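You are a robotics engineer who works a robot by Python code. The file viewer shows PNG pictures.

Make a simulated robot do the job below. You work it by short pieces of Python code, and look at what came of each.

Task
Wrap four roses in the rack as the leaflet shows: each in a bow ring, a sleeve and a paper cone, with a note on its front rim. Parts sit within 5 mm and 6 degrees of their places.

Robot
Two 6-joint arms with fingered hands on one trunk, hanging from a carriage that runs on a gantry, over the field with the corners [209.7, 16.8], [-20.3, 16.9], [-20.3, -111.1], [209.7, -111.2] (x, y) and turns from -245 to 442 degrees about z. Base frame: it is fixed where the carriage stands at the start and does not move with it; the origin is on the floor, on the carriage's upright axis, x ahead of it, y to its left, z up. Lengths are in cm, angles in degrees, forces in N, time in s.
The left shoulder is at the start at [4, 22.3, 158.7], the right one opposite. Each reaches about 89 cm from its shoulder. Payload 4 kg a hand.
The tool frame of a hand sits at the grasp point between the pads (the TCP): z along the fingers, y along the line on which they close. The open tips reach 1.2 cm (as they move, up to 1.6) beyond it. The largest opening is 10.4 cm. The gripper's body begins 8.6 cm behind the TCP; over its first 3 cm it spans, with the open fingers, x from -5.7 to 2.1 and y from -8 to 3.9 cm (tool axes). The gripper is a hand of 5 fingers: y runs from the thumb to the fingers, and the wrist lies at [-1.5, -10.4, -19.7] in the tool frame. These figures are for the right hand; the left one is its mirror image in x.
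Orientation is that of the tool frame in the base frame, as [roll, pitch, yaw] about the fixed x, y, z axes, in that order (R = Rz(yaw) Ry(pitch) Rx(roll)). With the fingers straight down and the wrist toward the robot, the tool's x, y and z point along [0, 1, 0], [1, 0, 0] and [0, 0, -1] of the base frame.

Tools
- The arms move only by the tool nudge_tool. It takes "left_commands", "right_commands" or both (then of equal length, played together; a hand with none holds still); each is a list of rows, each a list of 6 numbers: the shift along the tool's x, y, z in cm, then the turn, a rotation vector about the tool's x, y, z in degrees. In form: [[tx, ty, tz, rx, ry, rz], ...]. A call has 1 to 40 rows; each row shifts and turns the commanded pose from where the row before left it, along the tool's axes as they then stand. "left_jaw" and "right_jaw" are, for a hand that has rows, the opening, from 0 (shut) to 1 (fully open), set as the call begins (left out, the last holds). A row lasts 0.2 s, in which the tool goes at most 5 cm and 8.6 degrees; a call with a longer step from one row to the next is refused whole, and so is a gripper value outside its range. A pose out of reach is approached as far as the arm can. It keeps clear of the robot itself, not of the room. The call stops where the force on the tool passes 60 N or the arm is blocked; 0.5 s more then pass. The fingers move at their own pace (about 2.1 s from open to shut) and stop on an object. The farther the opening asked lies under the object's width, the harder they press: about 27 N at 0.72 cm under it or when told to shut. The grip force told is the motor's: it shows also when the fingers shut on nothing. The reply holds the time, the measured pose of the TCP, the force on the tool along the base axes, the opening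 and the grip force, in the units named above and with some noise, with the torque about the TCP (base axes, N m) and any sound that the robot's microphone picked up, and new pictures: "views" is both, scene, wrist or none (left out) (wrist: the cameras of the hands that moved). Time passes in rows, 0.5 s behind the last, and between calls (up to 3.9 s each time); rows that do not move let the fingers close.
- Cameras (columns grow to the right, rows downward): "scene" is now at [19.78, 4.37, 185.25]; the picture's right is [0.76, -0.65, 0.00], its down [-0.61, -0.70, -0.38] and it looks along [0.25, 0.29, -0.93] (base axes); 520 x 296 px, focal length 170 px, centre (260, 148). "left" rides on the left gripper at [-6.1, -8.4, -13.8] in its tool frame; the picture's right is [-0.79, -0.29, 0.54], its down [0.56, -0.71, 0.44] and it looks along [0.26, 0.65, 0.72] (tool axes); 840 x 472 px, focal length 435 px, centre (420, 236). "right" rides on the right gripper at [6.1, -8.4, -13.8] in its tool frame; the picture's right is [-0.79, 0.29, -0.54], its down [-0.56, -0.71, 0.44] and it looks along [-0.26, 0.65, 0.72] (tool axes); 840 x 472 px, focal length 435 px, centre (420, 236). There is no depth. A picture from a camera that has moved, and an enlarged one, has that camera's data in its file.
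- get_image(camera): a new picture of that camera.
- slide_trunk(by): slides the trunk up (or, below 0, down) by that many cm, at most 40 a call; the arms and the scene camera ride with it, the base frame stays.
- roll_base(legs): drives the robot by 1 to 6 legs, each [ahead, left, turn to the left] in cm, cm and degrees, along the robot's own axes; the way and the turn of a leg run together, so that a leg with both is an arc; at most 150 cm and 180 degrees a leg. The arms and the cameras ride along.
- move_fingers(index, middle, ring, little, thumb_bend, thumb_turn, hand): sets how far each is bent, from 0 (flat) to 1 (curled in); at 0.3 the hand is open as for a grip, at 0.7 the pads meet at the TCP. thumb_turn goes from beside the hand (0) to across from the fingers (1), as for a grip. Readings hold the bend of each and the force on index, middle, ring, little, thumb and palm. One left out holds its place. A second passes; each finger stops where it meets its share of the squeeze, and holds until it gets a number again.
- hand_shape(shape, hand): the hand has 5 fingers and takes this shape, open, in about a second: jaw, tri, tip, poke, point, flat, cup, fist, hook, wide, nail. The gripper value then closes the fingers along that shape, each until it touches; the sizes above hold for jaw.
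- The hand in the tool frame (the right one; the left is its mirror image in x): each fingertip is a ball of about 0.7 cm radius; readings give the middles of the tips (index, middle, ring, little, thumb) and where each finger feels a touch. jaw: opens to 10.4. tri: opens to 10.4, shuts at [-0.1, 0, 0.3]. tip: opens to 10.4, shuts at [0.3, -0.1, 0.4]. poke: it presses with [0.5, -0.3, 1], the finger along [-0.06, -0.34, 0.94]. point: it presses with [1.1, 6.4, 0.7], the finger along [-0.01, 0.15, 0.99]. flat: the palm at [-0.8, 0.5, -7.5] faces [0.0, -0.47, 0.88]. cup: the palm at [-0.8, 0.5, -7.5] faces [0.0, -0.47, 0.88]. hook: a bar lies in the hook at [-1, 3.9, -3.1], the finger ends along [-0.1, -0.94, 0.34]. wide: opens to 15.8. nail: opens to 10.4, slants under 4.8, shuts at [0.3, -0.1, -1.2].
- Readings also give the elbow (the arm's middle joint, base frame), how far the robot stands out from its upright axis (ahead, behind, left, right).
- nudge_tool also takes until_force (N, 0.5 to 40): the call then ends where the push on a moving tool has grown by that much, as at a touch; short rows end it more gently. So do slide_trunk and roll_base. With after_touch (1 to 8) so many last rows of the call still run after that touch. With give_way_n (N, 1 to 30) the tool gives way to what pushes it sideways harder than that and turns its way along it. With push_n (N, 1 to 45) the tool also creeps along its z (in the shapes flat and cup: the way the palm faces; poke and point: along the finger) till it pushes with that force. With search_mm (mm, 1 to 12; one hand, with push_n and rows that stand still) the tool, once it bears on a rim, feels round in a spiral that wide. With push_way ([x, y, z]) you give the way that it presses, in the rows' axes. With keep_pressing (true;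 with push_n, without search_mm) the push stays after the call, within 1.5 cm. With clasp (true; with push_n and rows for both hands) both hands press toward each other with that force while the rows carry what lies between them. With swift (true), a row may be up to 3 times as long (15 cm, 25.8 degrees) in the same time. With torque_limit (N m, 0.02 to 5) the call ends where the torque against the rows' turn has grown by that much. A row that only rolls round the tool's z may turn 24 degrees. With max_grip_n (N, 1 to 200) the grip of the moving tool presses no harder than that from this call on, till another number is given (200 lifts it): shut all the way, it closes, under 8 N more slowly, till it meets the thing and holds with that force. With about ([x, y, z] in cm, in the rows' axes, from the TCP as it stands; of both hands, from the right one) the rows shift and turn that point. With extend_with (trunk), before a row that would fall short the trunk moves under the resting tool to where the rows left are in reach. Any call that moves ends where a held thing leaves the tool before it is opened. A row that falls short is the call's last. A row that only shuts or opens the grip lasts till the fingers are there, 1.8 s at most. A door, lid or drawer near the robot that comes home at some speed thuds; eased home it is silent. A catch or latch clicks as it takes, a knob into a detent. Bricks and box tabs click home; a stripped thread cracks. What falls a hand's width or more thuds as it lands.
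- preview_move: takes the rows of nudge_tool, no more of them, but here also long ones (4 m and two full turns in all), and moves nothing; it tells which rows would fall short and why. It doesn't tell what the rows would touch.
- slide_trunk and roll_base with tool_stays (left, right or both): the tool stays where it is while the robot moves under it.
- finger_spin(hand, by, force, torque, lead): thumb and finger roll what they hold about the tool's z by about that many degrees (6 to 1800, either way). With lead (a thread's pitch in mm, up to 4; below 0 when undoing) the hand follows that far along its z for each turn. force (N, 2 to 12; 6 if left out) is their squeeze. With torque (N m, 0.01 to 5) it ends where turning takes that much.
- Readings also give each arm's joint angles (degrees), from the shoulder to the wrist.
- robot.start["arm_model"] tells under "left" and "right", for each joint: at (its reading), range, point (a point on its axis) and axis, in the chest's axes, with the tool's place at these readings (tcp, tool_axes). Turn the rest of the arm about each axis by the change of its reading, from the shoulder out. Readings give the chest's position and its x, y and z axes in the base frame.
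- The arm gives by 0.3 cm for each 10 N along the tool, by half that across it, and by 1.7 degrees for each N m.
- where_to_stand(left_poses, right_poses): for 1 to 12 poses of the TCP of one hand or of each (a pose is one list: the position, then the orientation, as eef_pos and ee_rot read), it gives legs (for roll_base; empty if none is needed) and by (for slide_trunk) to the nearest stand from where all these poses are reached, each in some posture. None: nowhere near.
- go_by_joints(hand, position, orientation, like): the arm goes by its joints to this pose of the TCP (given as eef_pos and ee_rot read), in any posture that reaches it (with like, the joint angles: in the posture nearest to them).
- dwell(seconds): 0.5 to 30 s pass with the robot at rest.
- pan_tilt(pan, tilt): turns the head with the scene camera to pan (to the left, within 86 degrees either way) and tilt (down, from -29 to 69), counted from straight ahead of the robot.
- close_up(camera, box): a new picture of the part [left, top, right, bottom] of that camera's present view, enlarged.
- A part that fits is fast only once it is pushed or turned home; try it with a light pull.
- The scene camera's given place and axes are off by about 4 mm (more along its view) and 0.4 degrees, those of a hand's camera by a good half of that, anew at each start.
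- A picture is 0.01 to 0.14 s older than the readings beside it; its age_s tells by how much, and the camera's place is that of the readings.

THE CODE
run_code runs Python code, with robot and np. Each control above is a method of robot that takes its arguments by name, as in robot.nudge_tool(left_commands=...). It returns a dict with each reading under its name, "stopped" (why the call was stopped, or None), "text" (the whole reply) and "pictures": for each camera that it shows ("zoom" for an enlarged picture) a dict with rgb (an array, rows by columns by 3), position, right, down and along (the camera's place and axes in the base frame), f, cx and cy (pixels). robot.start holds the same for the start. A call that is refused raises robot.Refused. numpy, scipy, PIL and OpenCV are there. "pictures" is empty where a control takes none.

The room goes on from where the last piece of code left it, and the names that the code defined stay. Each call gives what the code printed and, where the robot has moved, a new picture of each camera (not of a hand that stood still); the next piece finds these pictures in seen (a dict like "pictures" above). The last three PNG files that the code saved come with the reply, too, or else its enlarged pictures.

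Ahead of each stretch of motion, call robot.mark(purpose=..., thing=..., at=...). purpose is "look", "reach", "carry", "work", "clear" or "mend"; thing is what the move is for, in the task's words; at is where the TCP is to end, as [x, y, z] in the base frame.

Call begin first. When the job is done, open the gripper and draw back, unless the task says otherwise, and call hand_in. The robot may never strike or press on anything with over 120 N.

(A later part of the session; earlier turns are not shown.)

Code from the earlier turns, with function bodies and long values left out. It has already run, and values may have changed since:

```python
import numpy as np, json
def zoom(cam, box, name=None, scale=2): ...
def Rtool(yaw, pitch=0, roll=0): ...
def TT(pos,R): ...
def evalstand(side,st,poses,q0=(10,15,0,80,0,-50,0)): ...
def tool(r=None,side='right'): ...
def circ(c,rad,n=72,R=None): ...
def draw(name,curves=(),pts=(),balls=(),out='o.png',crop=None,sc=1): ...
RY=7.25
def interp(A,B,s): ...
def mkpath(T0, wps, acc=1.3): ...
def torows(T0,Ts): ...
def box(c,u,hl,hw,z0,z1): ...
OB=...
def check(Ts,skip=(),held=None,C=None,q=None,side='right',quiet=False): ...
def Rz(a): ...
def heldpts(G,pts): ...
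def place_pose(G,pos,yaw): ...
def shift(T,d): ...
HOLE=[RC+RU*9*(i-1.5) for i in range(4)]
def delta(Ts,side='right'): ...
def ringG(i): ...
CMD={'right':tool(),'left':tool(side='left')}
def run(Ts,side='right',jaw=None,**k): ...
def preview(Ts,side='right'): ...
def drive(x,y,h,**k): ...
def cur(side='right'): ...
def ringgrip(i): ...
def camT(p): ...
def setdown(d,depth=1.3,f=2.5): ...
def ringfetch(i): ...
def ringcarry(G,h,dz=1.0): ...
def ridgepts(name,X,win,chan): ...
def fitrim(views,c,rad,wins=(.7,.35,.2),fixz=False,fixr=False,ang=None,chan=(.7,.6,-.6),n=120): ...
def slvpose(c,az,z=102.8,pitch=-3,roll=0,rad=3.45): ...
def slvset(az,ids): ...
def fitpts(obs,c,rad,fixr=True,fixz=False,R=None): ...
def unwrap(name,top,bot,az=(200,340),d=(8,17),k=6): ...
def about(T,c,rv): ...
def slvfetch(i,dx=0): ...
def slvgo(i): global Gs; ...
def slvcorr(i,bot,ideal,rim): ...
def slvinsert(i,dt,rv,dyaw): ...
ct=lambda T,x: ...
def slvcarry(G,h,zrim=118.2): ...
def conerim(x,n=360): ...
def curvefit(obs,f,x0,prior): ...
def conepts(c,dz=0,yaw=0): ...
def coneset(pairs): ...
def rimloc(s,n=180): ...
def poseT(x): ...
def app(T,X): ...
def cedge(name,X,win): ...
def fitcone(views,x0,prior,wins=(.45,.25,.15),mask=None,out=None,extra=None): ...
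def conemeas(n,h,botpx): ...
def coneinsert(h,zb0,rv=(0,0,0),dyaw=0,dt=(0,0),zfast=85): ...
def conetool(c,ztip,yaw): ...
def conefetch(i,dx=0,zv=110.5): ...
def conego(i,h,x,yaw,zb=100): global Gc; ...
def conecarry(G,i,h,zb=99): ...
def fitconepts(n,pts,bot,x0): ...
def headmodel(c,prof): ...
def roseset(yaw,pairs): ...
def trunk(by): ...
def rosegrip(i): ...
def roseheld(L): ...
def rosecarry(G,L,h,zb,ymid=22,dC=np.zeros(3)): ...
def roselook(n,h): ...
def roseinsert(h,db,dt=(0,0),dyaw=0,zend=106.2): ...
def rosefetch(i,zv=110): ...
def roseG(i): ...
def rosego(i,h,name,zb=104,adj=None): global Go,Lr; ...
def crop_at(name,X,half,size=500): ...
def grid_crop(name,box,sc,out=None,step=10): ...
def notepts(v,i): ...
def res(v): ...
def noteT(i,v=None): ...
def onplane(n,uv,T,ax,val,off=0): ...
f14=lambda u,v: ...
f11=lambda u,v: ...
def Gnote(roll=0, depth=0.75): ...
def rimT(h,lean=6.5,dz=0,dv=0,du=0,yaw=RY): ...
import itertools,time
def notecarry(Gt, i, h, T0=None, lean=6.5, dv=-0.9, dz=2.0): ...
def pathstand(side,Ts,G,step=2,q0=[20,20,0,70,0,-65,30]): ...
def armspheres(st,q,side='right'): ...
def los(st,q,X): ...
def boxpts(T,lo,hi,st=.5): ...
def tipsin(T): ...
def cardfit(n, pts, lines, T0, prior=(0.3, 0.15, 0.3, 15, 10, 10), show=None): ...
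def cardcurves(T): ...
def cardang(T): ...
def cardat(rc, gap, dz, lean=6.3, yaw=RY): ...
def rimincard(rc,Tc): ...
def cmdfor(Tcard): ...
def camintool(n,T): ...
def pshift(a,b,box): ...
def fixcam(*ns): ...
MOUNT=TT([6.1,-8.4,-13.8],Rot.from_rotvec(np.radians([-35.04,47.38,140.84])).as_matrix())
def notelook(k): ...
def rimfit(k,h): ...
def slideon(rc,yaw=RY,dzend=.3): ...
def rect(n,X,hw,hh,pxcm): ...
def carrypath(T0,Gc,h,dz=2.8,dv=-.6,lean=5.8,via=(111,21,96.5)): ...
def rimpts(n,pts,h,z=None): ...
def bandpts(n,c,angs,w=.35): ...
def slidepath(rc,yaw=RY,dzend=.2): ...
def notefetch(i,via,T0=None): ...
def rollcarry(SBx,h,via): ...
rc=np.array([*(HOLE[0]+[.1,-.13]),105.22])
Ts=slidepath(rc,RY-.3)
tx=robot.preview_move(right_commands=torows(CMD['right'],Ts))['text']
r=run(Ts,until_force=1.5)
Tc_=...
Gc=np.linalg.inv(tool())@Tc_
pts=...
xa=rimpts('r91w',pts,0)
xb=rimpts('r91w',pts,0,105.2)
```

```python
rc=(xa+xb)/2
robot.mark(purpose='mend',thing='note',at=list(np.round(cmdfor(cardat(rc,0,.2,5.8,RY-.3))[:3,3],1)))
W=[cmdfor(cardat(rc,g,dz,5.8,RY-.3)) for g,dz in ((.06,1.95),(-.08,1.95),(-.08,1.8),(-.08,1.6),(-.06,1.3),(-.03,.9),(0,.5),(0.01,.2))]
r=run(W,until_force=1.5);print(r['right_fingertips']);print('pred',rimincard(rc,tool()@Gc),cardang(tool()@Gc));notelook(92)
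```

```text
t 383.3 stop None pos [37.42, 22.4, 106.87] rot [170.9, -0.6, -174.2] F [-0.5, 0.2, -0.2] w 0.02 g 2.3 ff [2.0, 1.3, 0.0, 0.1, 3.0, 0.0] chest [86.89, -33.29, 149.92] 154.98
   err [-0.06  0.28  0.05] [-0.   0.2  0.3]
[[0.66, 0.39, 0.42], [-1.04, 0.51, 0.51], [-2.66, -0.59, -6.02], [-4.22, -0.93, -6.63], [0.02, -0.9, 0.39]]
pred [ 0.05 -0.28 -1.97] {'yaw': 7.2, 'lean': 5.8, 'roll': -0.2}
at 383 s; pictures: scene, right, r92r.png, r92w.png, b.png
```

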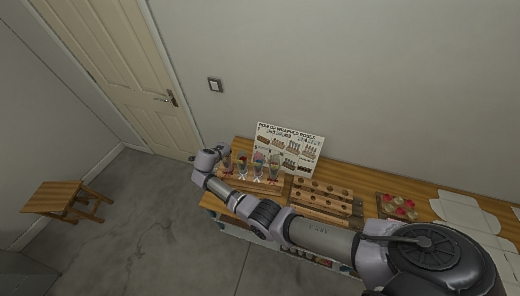

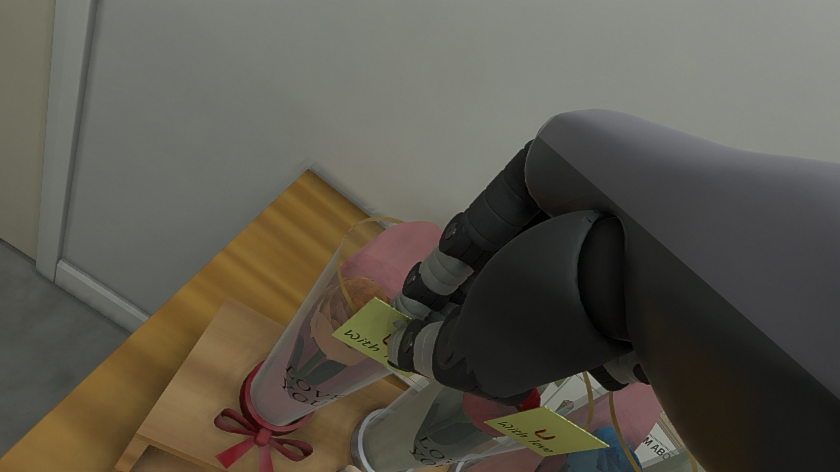

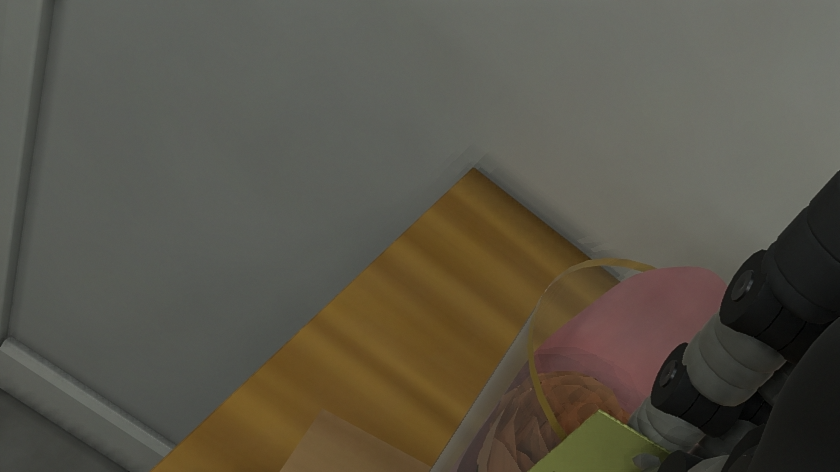

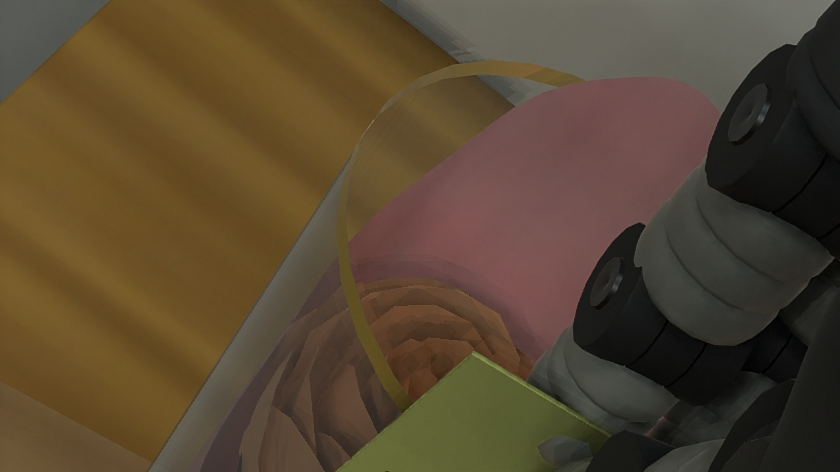

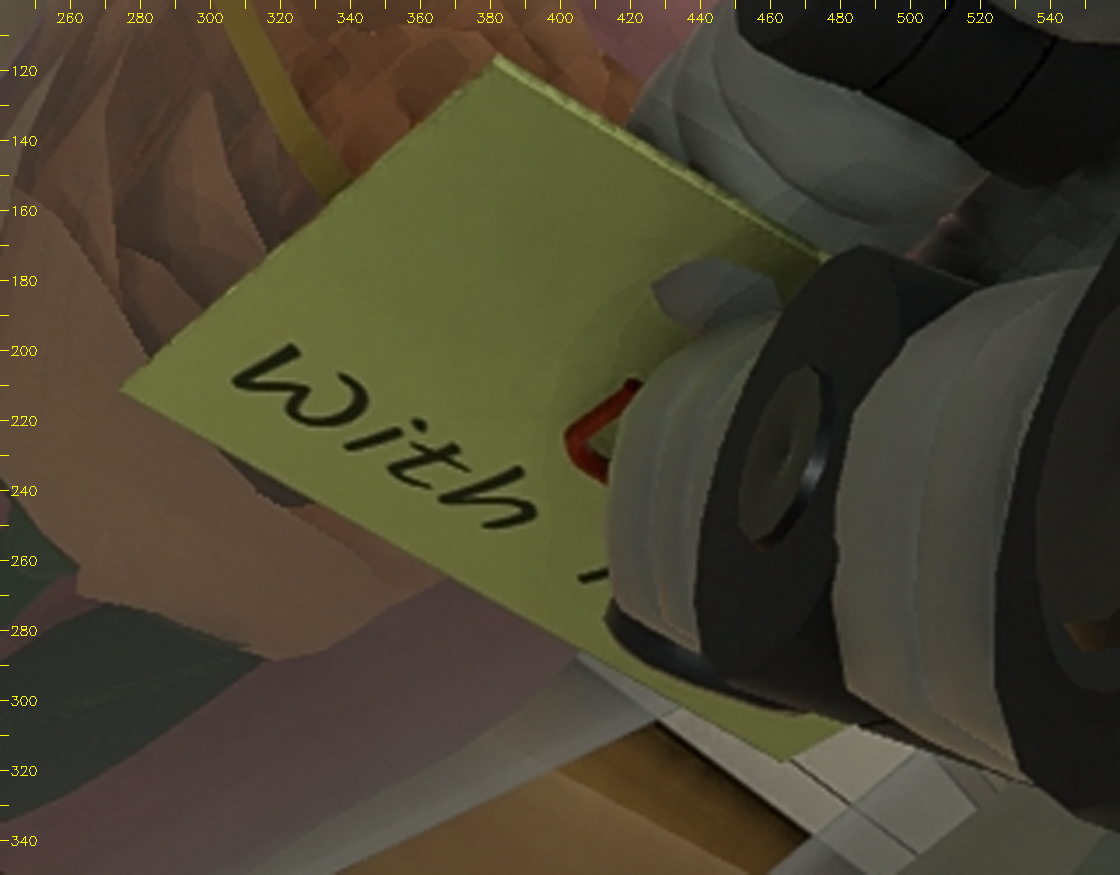

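```python
Tc_=cardfit('r92n',dict(tl=(381,118),bl=(274,211.5),br=(464,318)),[('t',(474,176.5)),('r',(481,307.5))],tool()@Gc,prior=(.1,.05,.08,10,10,10))
Gc=np.linalg.inv(tool())@Tc_;print(cardang(Tc_),np.round(Gc[:3,3],2))
pts=np.array([(570,80),(540,73),(505,67),(470,68),(435,76),(342,225),(344,262),(351,298),(364,335),(381,370),(402,400)],float)
xa=rimpts('r92w',pts,0);xb=rimpts('r92w',pts,0,105.2);print(rimincard(xa,Tc_),rimincard(xb,Tc_))
draw('r92w',curves=[circ(xb,3.59)],out='a.png',crop=[290,50,640,422],sc=2.5)
zoom('scene',[200,138,255,186],'s92a',2)
for k,b in dict(text=[470,330,545,372],bow=[450,400,590,490],leaf=[880,0,1030,100]).items(): print(k,pshift('s91a','s92a',b))
```

```text
fit [-0.02 -0.   -0.03  0.07 -1.28 -1.16] sd [0.02 0.03 0.05 0.29 0.24 0.34] res [-0.5  0.9 -0.1 -0.5 -0.4 -0.3  1.1  0.9]
{'yaw': 5.9, 'lean': 5.9, 'roll': 1.0} [-0.01 -0.12 -0.5 ]
[  0.01   0.09 105.18] [ 0.8 -0.8  0.1 -0.1  0.1 -0.9 -0.   0.8  0.8  0.7 -1.5 -0. ]
[  0.01   0.07 105.2 ] [ 0.7 -0.9  0.  -0.1  0.2 -0.8  0.   0.8  0.8  0.7 -1.6  0. ]
[-0.   -0.   -2.03] [-0.   -0.02 -2.  ]
text (array([0.09, 0.14], dtype=float32), 0.99)
bow (array([0.09, 0.2 ], dtype=float32), 0.991)
leaf (array([-0.02,  0.21], dtype=float32), 0.995)
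at 383 s; pictures: a.png, s92a.png
```

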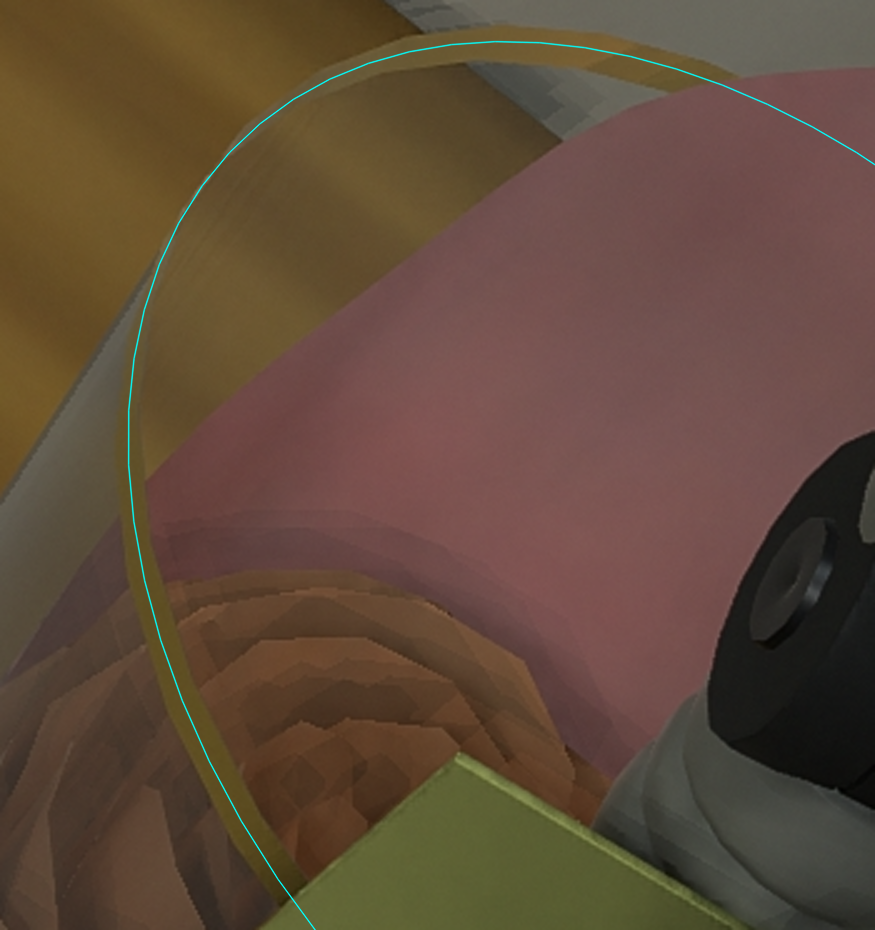

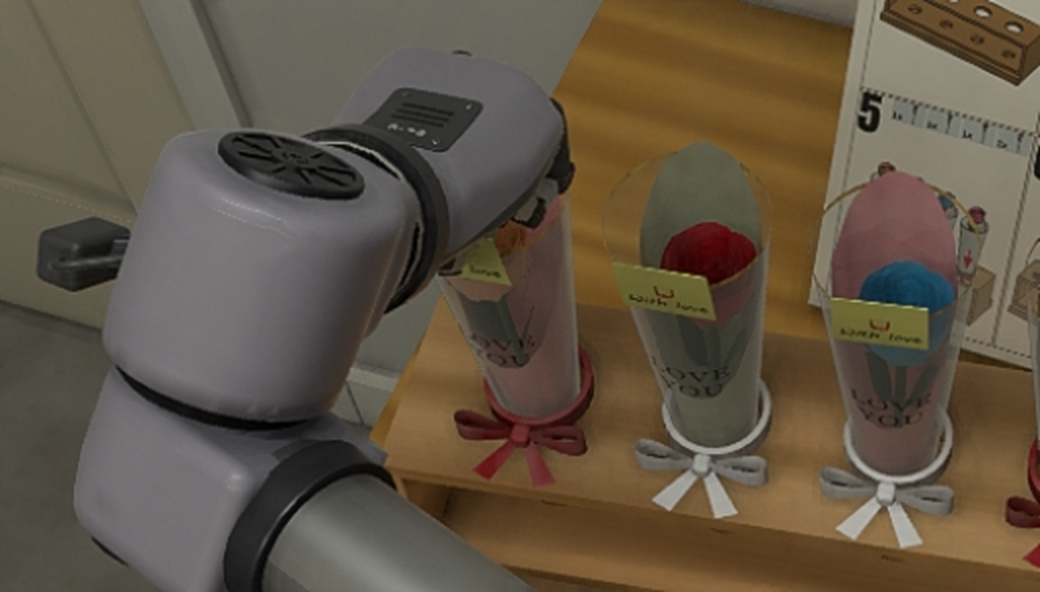

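```python
Tn=tool()@Gc;d=Tn[:3,:3]@np.array([0,0,-.26]);hk=app(Tn,[[0,.1,-1.75]])[0]+cur()[:3,3]-tool()[:3,3]
robot.mark(purpose='work',thing='note',at=list(np.round(cur()[:3,3]+d,1)))
r=run([shift(about(cur(),hk,[0,0,.8*k/2]),d*k/2) for k in (1,2)],until_force=1.0);print(r['right_fingertips']);notelook(93)
```

```text
t 384.0 stop None pos [37.52, 22.16, 106.53] rot [170.8, -0.6, -173.8] F [-0.6, -0.1, -0.2] w 0.02 g 2.6 ff [2.4, 1.0, 0.0, 0.0, 3.4, 0.0] chest [86.9, -33.3, 149.92] 154.98
   err [ 0.03  0.02 -0.03] [ 0.1  0.2 -0.1]
[[0.64, 0.42, 0.43], [-1.04, 0.51, 0.51], [-2.66, -0.59, -6.02], [-4.22, -0.93, -6.63], [0.02, -0.9, 0.39]]
at 384 s; pictures: scene, r93r.png, r93w.png, b.png
```

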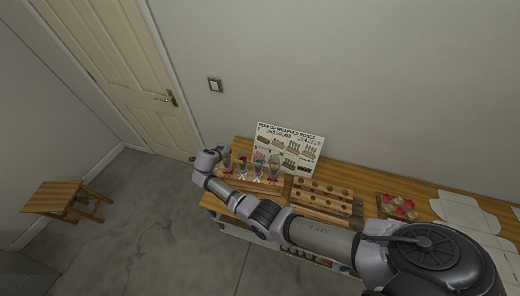

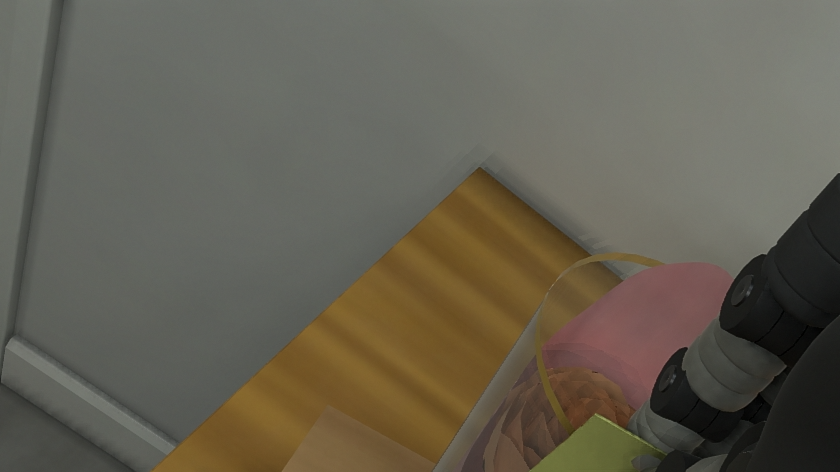

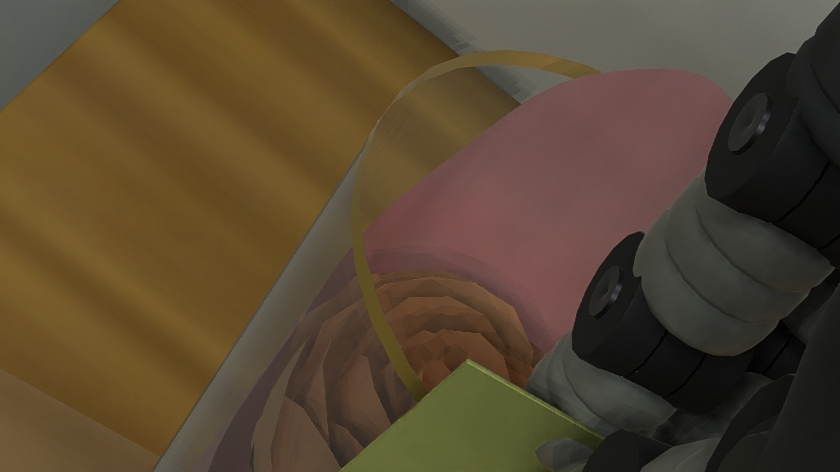

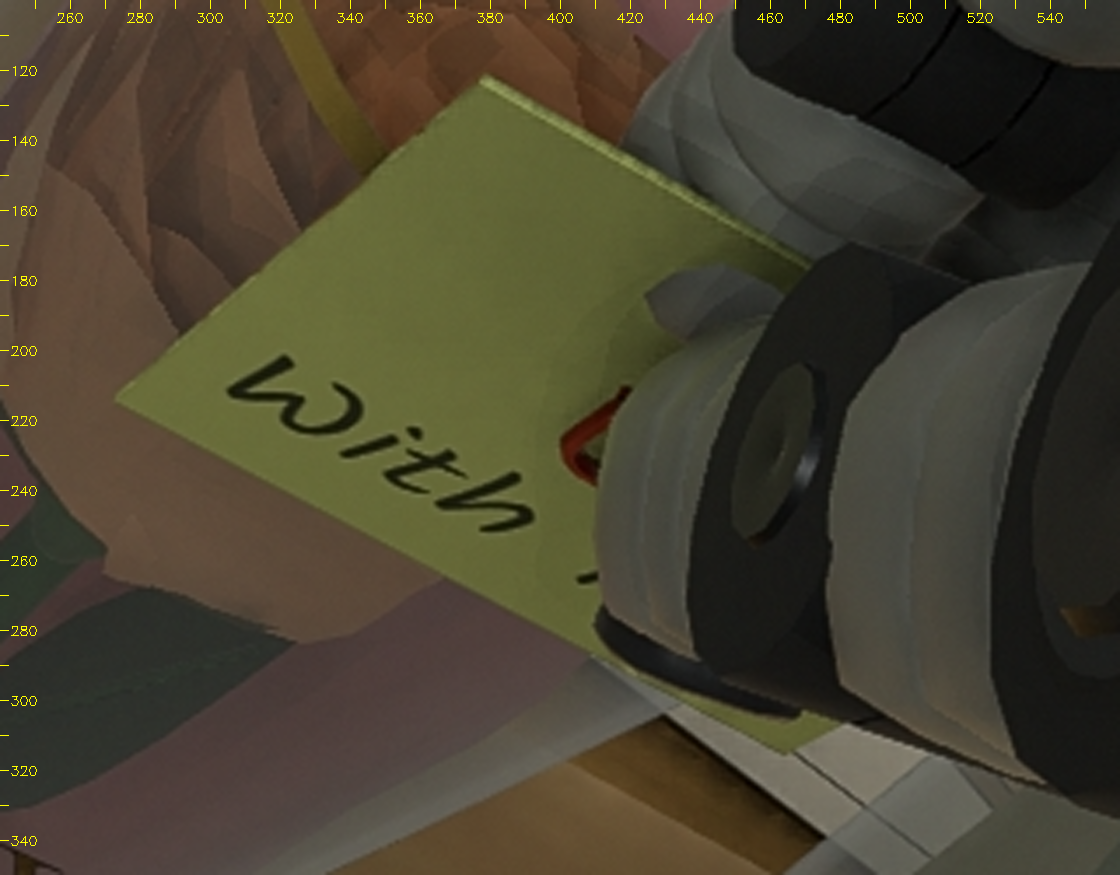

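```python
Tc_=cardfit('r93n',dict(tl=(377.5,123),bl=(272.5,214),br=(465.5,315.5)),[('t',(469,179)),('r',(481,307))],tool()@Gc,prior=(.1,.08,.08,10,10,10))
Gc=np.linalg.inv(tool())@Tc_;print(cardang(Tc_))
pts=np.array([(585,71),(555,63),(520,58),(485,58),(450,66),(357,215),(359,252),(366,288),(379,325),(396,360),(418,393)],float)
xb=rimpts('r93w',pts,0,105.2);xa=rimpts('r93w',pts,0);print(rimincard(xa,Tc_),rimincard(xb,Tc_))
```

```text
fit [-0.01 -0.05 -0.01  0.89 -0.37  1.14] sd [0.02 0.04 0.06 0.3  0.24 0.33] res [-0.7  1.3  0.6 -0.4 -0.8  0.2  1.7  0.3]
{'yaw': 7.4, 'lean': 6.9, 'roll': 1.5}
[  0.13  -0.22 105.2 ] [ 0.9  0.1 -0.4  0.1 -0.1 -1.1 -0.1  0.8  0.8  0.7 -0.8  0. ]
[  0.13  -0.28 105.26] [ 0.6 -0.2 -0.5  0.1  0.  -0.9  0.   0.9  0.7  0.4 -1.2  0. ]
[ 0.02 -0.07 -1.58] [ 0.03 -0.01 -1.65]
at 384 s; pictures: none, as the robot has not moved
```

```python
robot.mark(purpose='clear',thing='note',at=list(np.round(cur()[:3,3],1)))
r=run([cur()]*3,jaw=0.2);notelook(94)
```

```text
t 386.1 stop None pos [37.48, 22.18, 106.57] rot [170.8, -0.6, -173.8] F [0.5, 0.7, 0.4] w 2.12 g 0.0 ff [0.0, 0.0, 0.0, 0.1, 0.0, 0.0] chest [86.89, -33.29, 149.92] 154.98
   err [-0.01  0.04  0.01] [ 0.1  0.2 -0.1]
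at 386 s; pictures: scene, right, r94r.png, r94w.png, b.png
```

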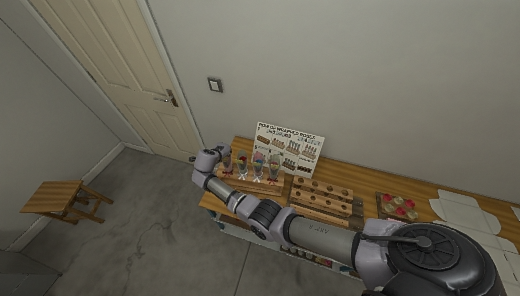

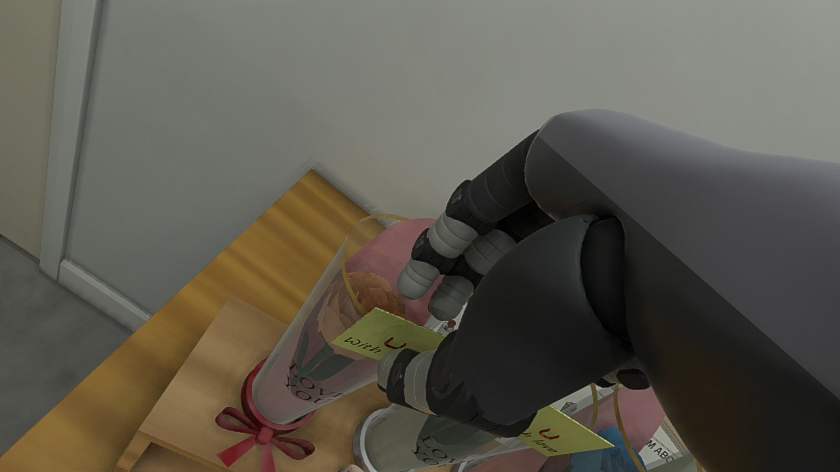

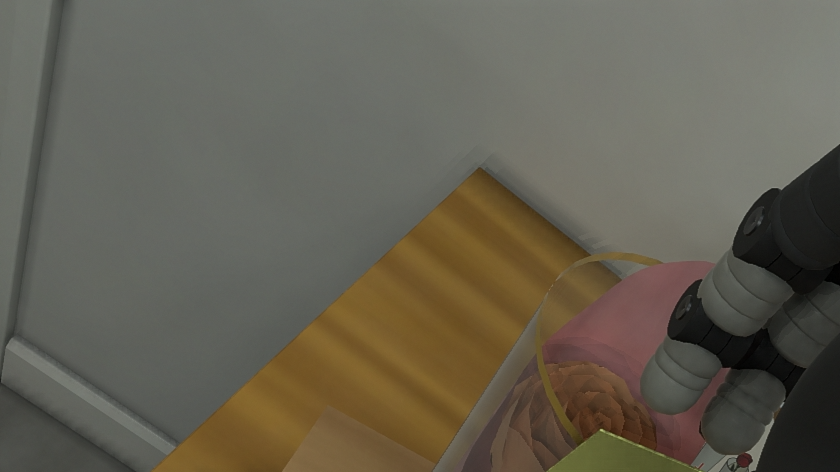

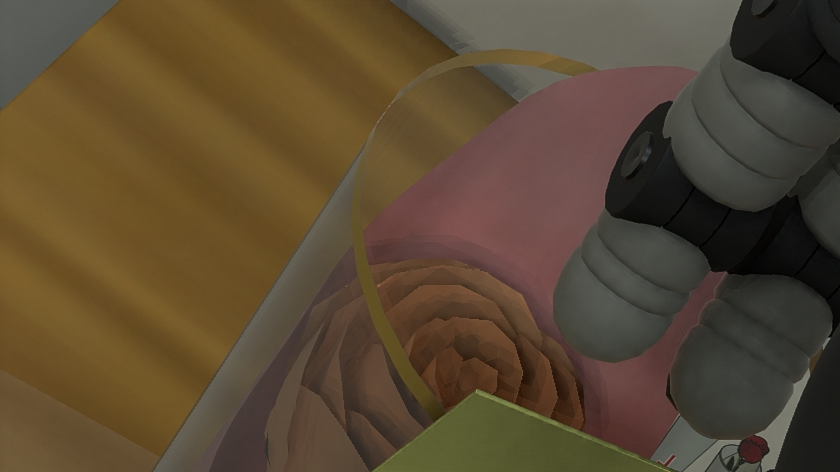

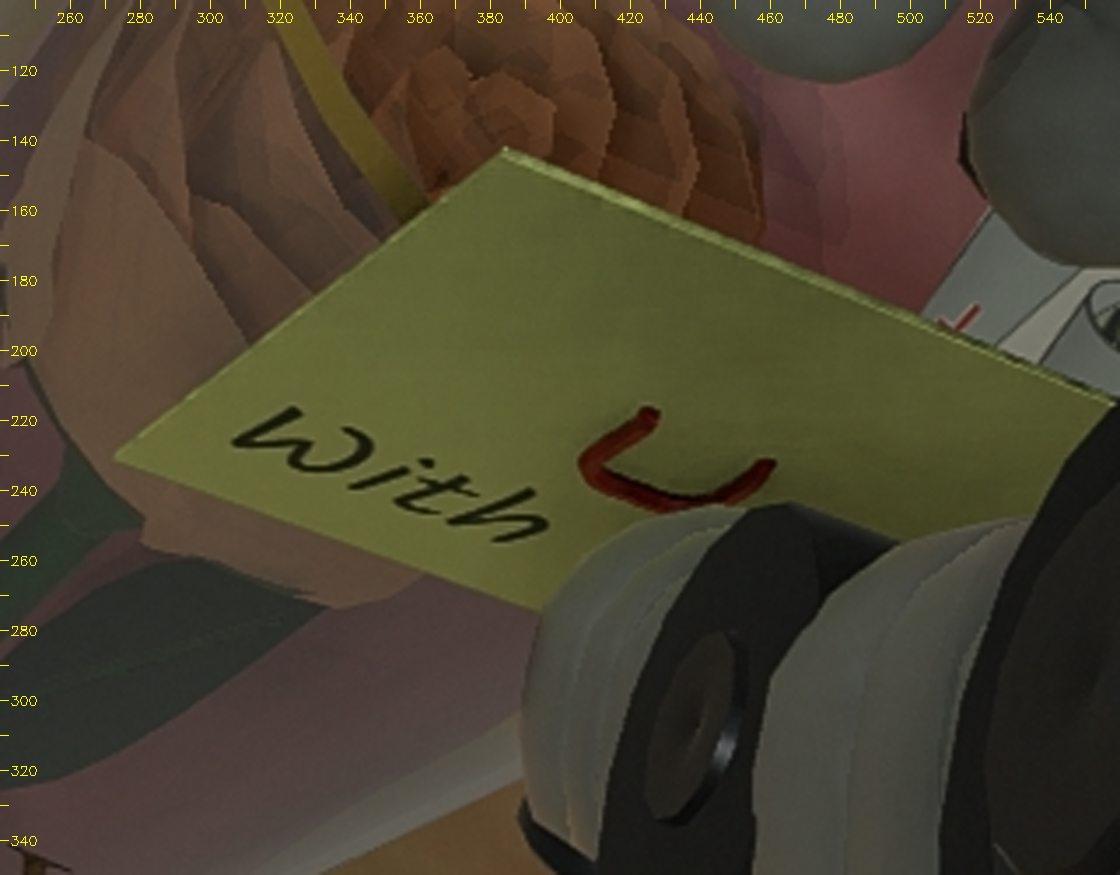

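```python
T94=cardfit('r94n',dict(tl=(383.5,144),bl=(272,231)),[('t',(555,216)),('b',(393,274))],tool()@Gc,prior=(.2,.2,.08,10,10,20));print(cardang(T94))
hk=app(T94,[[0,.1,-1.75]])[0]+cur()[:3,3]-tool()[:3,3]
robot.mark(purpose='mend',thing='note',at=list(np.round(cur()[:3,3],1)))
T1=shift(cur(),[0,0.03,.2])
r=run([T1]*9,jaw=0,max_grip_n=1.8);print(r['right_fingertips'],r['right_touch'],r['right_bend']);notelook(95)
```

```text
fit [ 0.15  0.02  0.01 -0.34  1.4   8.65] sd [0.02 0.05 0.08 0.3  0.33 0.4 ] res [-0.2  0.4  0.1 -0.6  0.4 -0.6]
{'yaw': 16.2, 'lean': 6.3, 'roll': 1.1}
t 388.0 stop None pos [37.45, 22.22, 106.78] rot [170.8, -0.6, -173.8] F [-0.5, 0.2, 0.7] w 0.01 g 1.6 ff [1.1, 0.6, 0.0, 0.1, 1.8, 0.0] chest [86.89, -33.29, 149.92] 154.98
   err [-0.04  0.05  0.02] [ 0.1  0.2 -0.1]
[[0.63, 0.59, 0.39], [-1.03, 0.67, 0.42], [-2.66, -0.73, -5.79], [-4.19, -0.98, -6.42], [-0.04, -0.7, 0.29]] [[0.62, 0.04, 0.46], [-0.97, 0.09, 0.29], None, None, [0.01, -0.07, 0.38]] [0.7, 0.7, 0.97, 0.98, 0.7, 1.0]
at 388 s; pictures: scene, right, r95r.png, r95w.png, b.png
```

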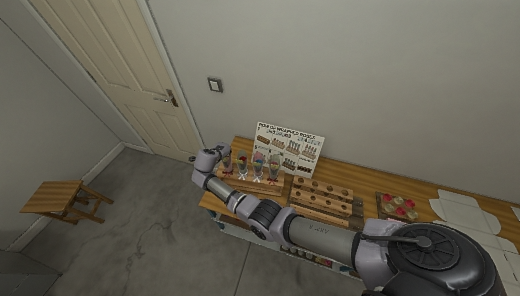

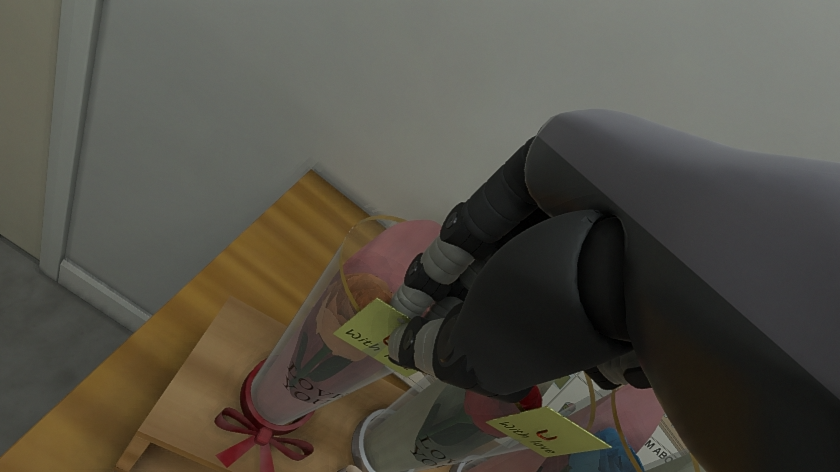

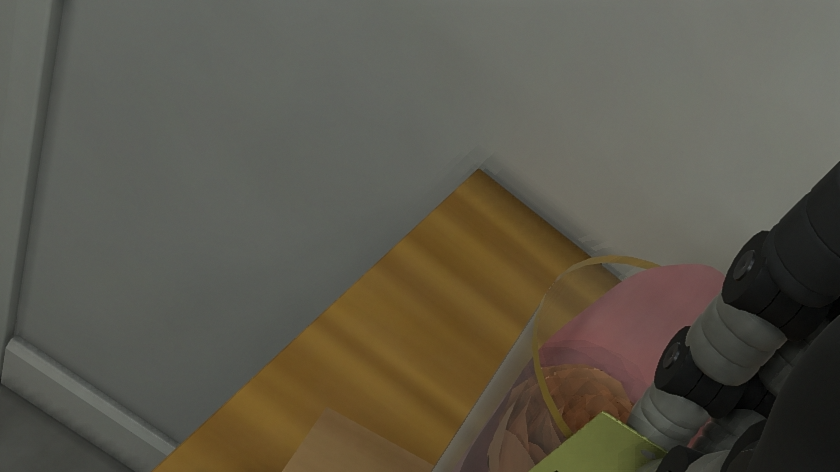

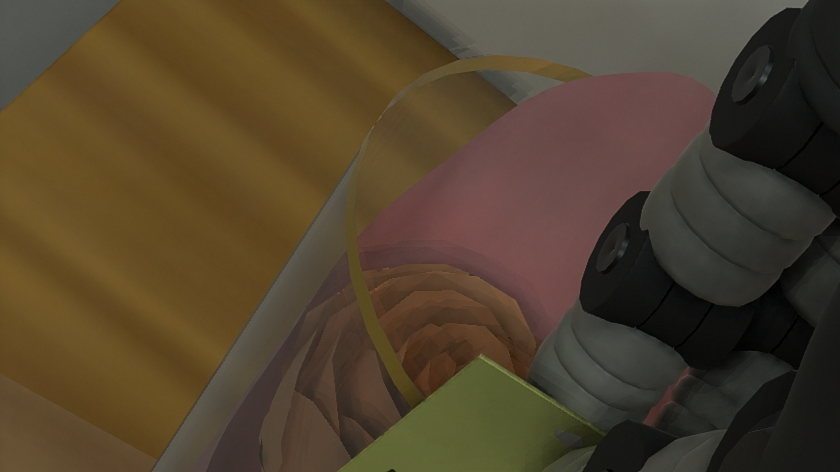

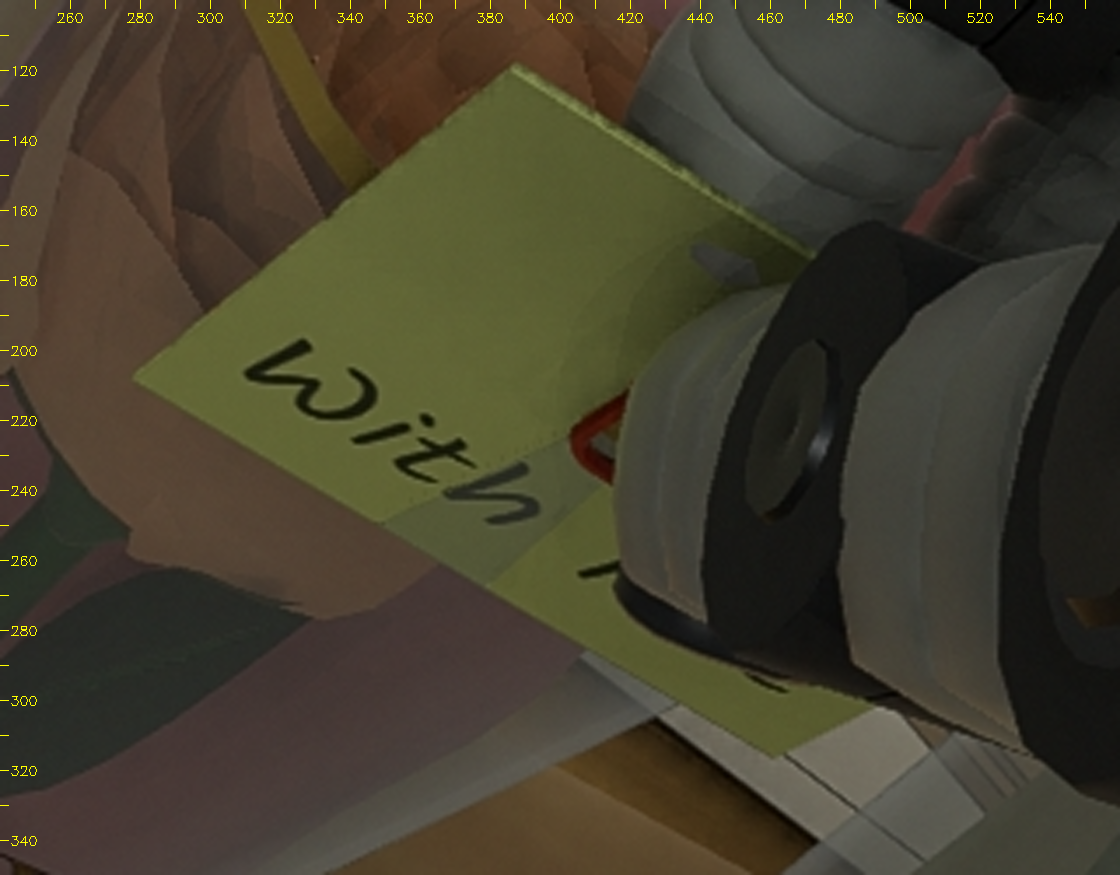

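```python
T95=cardfit('r95n',dict(tl=(386.5,120),bl=(277.5,208.5),br=(461.5,316.5)),[('t',(469,174.5)),('r',(488,303))],T94,prior=(.2,.2,.1,10,10,20));print(cardang(T95))
zoom('scene',[200,138,255,186],'s95a',2)
for k,b in dict(text=[470,330,545,372],bow=[450,400,590,490],leaf=[880,0,1030,100]).items(): print(k,pshift('s91a','s95a',b))
```

```text
fit [  0.01   0.23  -0.02   0.01   0.04 -10.44] sd [0.03 0.04 0.07 0.33 0.25 0.35] res [-0.5  0.9 -0.2 -0.5 -0.1  0.1  1.   0.5]
{'yaw': 5.8, 'lean': 6.4, 'roll': -0.1}
text (array([ 1.15, -0.42], dtype=float32), 0.963)
bow (array([-0.79,  0.34], dtype=float32), 0.982)
leaf (array([-0.02,  0.04], dtype=float32), 0.998)
at 388 s; pictures: s95a.png
```

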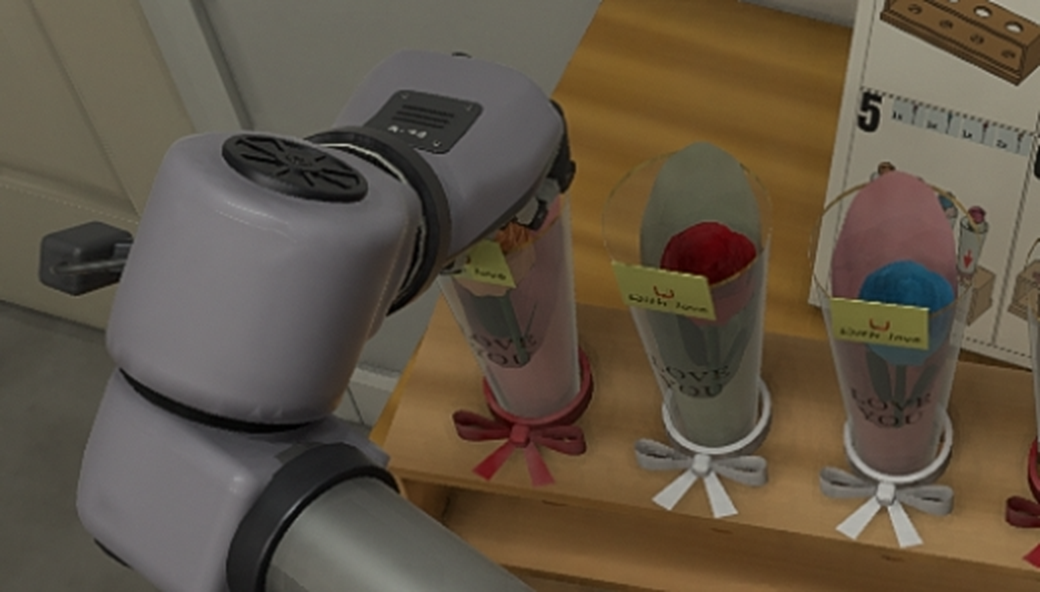

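```python
robot.mark(purpose='clear',thing='note',at=list(np.round(cur()[:3,3],1)))
r=run([cur()]*3,jaw=0.2);notelook(96)
```

```text
t 389.8 stop None pos [37.45, 22.22, 106.79] rot [170.8, -0.6, -173.8] F [0.0, 0.4, -0.3] w 2.02 g 0.1 ff [0.0, 0.0, 0.0, 0.1, 0.0, 0.1] chest [86.89, -33.29, 149.92] 154.98
   err [-0.04  0.05  0.03] [ 0.1  0.2 -0.1]
at 390 s; pictures: scene, right, r96r.png, r96w.png, b.png
```

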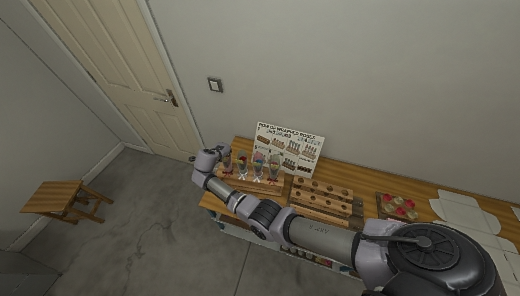

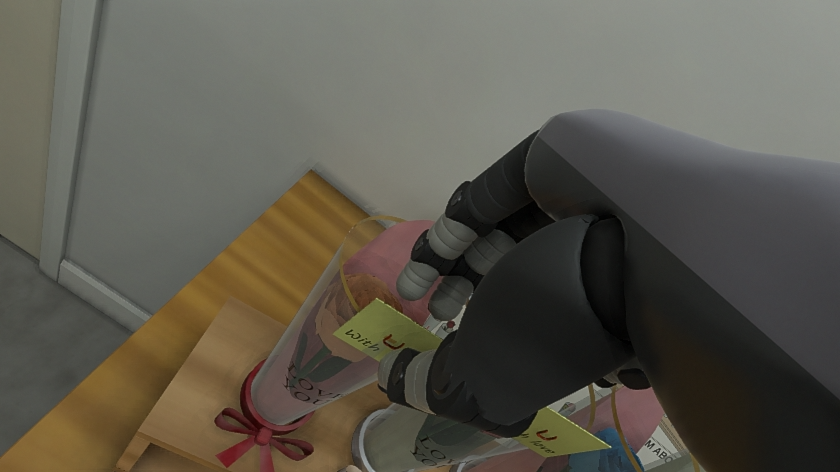

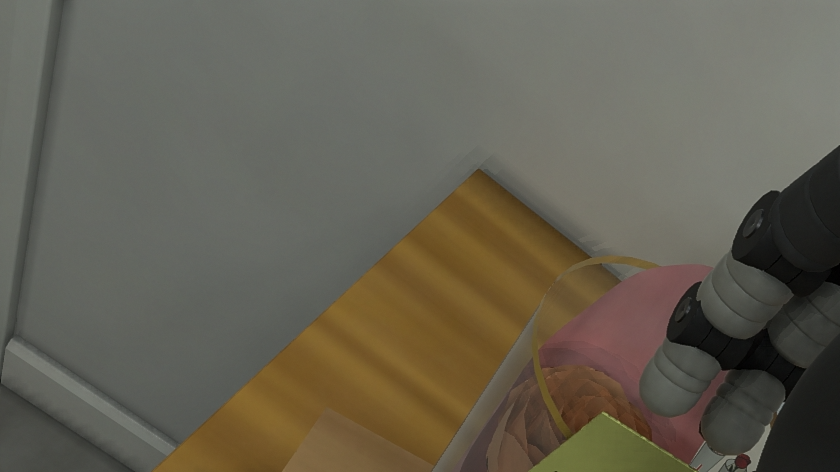

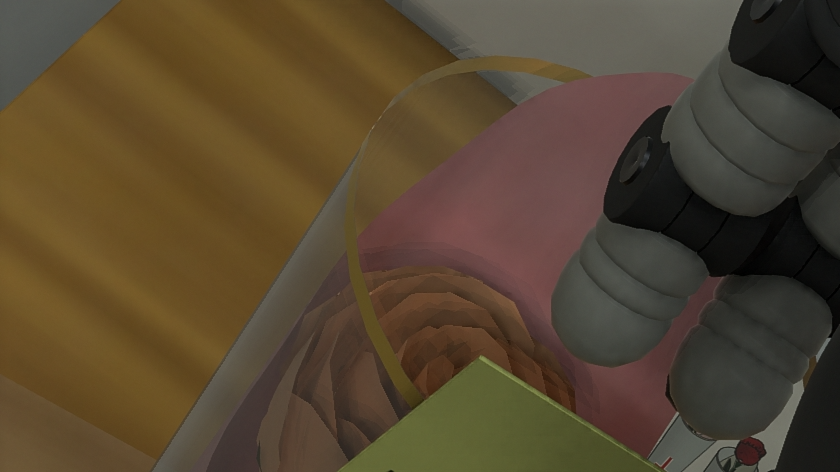

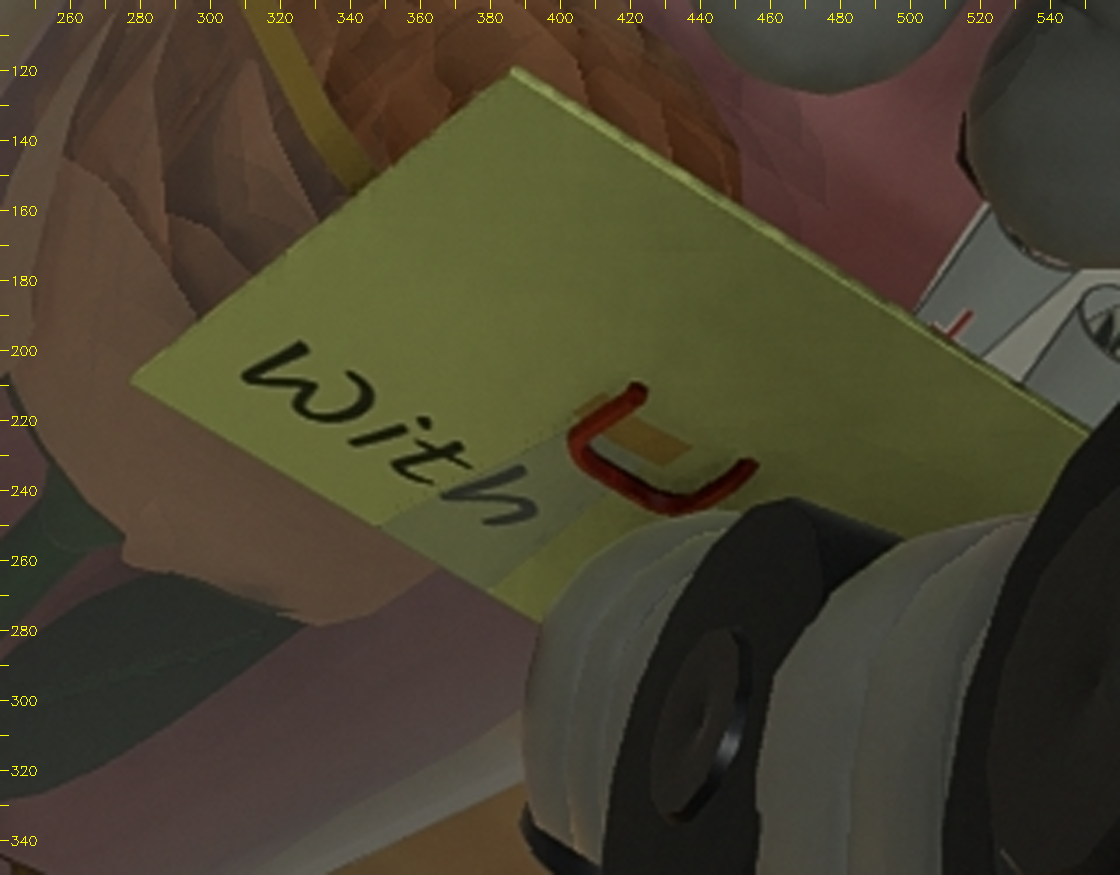

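```python
OB['hn0']=boxpts(T95,[-2,0,-4],[2,.05,0])
stC=[86.89,-33.29,154.98,149.92]
def hproj(T,X):
    C=T@MOUNT;d=(np.array(X)-C[:3,3])@C[:3,:3];return np.round([420+435*d[0]/d[2],236+435*d[1]/d[2]]).astype(int).tolist()
for pos,yaw in (((72,10,116),115),((74,10,116),125),((78,12,114),130),((80,15,114),135),((82,15,116),130),((80,8,114),125)):
    T=TT(pos,Rtool(yaw,5));m,q=evalstand('right',stC,[T],q0=[20,20,0,70,0,-65,30])
    print(pos,yaw,round(m),q[0],[hproj(T,[*HOLE[h],z]) for h in (0,3) for z in (105,88)],[los(stC,q[0],np.r_[HOLE[h]-[0,3],z])[0] for h in (0,3) for z in (105,88)])
```

```text
(72, 10, 116) 115 0 [-15.  -8.   0. 144. -31. -91.  24.] [[203, -42], [167, 95], [410, 185], [330, 269]] [17.5, 14.1, 7.1, 4.4]
(74, 10, 116) 125 -6 [-24.   5.   0. 150. -17. -89.  28.] [[268, -25], [223, 97], [430, 193], [346, 273]] [21.7, 18.7, 9.1, 7.0]
(78, 12, 114) 130 -31 [-53.  51.   0. 148. -13. -69.  76.] [[277, -59], [230, 70], [423, 159], [338, 250]] [29.1, 26.1, 12.6, 11.0]
(80, 15, 114) 135 -35 [-55.  53.   0. 144. -16. -60.  77.] [[281, -62], [233, 65], [406, 153], [324, 247]] [29.4, 26.3, 12.6, 10.7]
(82, 15, 116) 130 -36 [-54.  44.   0. 150. -15. -68.  70.] [[228, -77], [191, 54], [367, 137], [295, 233]] [29.8, 26.8, 13.9, 12.0]
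(80, 8, 114) 125 -9 [-46.  13.   0. 153. -18. -74.  42.] [[267, -81], [222, 49], [423, 126], [343, 219]] [29.8, 26.8, 15.9, 13.5]
at 390 s; pictures: none, as the robot has not moved
```

```python
out=[]
for x,y,z,yaw,pit in itertools.product((62,66,70,74,78),(10,14,18),(104,108,112,116),(105,115,125),(5,15,25)):
    T=TT((x,y,z),Rtool(yaw,pit));uv=np.array([hproj(T,[*HOLE[h],zz]) for h in (0,3) for zz in (106,88)])
    if uv[:,1].min()<25 or uv[:,0].max()>385 or uv[:,0].min()<40 or uv[:,1].max()>450: continue
    m,q=evalstand('right',stC,[T],q0=[20,20,0,70,0,-65,30])
    l=min(los(stC,q[0],np.r_[HOLE[h]-[0,3],zz])[0] for h in (0,1,2,3) for zz in (105,88))
    out.append((round(min(m,3*l)),round(m),l,(x,y,z),yaw,pit,q[0].tolist(),uv.tolist()))
for o in sorted(out,reverse=True)[:8]: print(o)
```

```text
(10, 10, 9.2, (74, 14, 112), 125, 25, [-41.0, 13.0, 0.0, 134.0, -38.0, -48.0, 57.0], [[191, 26], [122, 171], [383, 230], [276, 358]])
(8, 8, 5.3, (70, 18, 116), 125, 25, [-29.0, 20.0, 0.0, 136.0, -27.0, -61.0, 51.0], [[150, 77], [83, 224], [355, 308], [244, 433]])
(8, 8, 3.7, (70, 14, 116), 115, 25, [-24.0, -7.0, 0.0, 136.0, -42.0, -60.0, 37.0], [[118, 59], [54, 213], [357, 277], [253, 398]])
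(6, 6, 9.0, (74, 18, 116), 125, 25, [-43.0, 37.0, 0.0, 138.0, -32.0, -60.0, 75.0], [[130, 49], [68, 196], [325, 268], [222, 397]])
(5, 5, 4.8, (70, 18, 116), 125, 15, [-24.0, 26.0, 0.0, 139.0, -14.0, -75.0, 48.0], [[179, 30], [127, 174], [376, 275], [275, 378]])
(5, 5, 4.8, (70, 14, 116), 125, 25, [-29.0, 2.0, 0.0, 139.0, -31.0, -57.0, 36.0], [[193, 88], [125, 223], [384, 298], [278, 415]])
(3, 3, 12.7, (78, 14, 116), 125, 25, [-55.0, 35.0, 0.0, 141.0, -43.0, -57.0, 81.0], [[155, 38], [95, 173], [330, 229], [237, 350]])
(3, 3, 9.0, (74, 14, 116), 125, 25, [-40.0, 14.0, 0.0, 141.0, -34.0, -56.0, 52.0], [[174, 62], [110, 197], [356, 262], [257, 382]])
at 390 s; pictures: none, as the robot has not moved
```

```python
Tf=TT((74,14,112),Rtool(125,25));T0=cur();up=shift(T0,[0,-.3,4.2]);w1=interp(up,Tf,.2);w1[:3,3]=up[:3,3]+[9,-2,2.5]
Ts=mkpath(T0,[(up,1.5,1.0),(w1,3.5,4),(Tf,4,0)]);e,m,Q=check(Ts);assert e<.05
tx=robot.preview_move(right_commands=torows(CMD['right'],Ts))['text'];assert 'every row' in tx,tx[:300]
robot.mark(purpose='clear',thing='wrapped roses',at=[74,14,112])
r=run(Ts,jaw=1.0)
zoom('scene',[212,140,292,192],'s97a',2);zoom('right',[60,0,460,400],'r97a',1)
```

```text
rows 15 ikerr 0.01 margin 10 maxstep 12.0 qend [-41.0, 13.0, 0.0, 134.0, -38.0, -48.0, 57.0] near []
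t 393.2 stop None pos [74.15, 13.84, 112.04] rot [155.0, 0.0, -145.0] F [1.0, 0.2, 0.2] w 9.75 g 0.0 ff [0.0, 0.0, 0.1, 0.0, 0.0, 0.0] chest [86.9, -33.3, 149.92] 154.99
   err [ 0.15 -0.16  0.04] [ 0.  0. -0.]
at 395 s; pictures: scene, right, s97a.png, r97a.png
```

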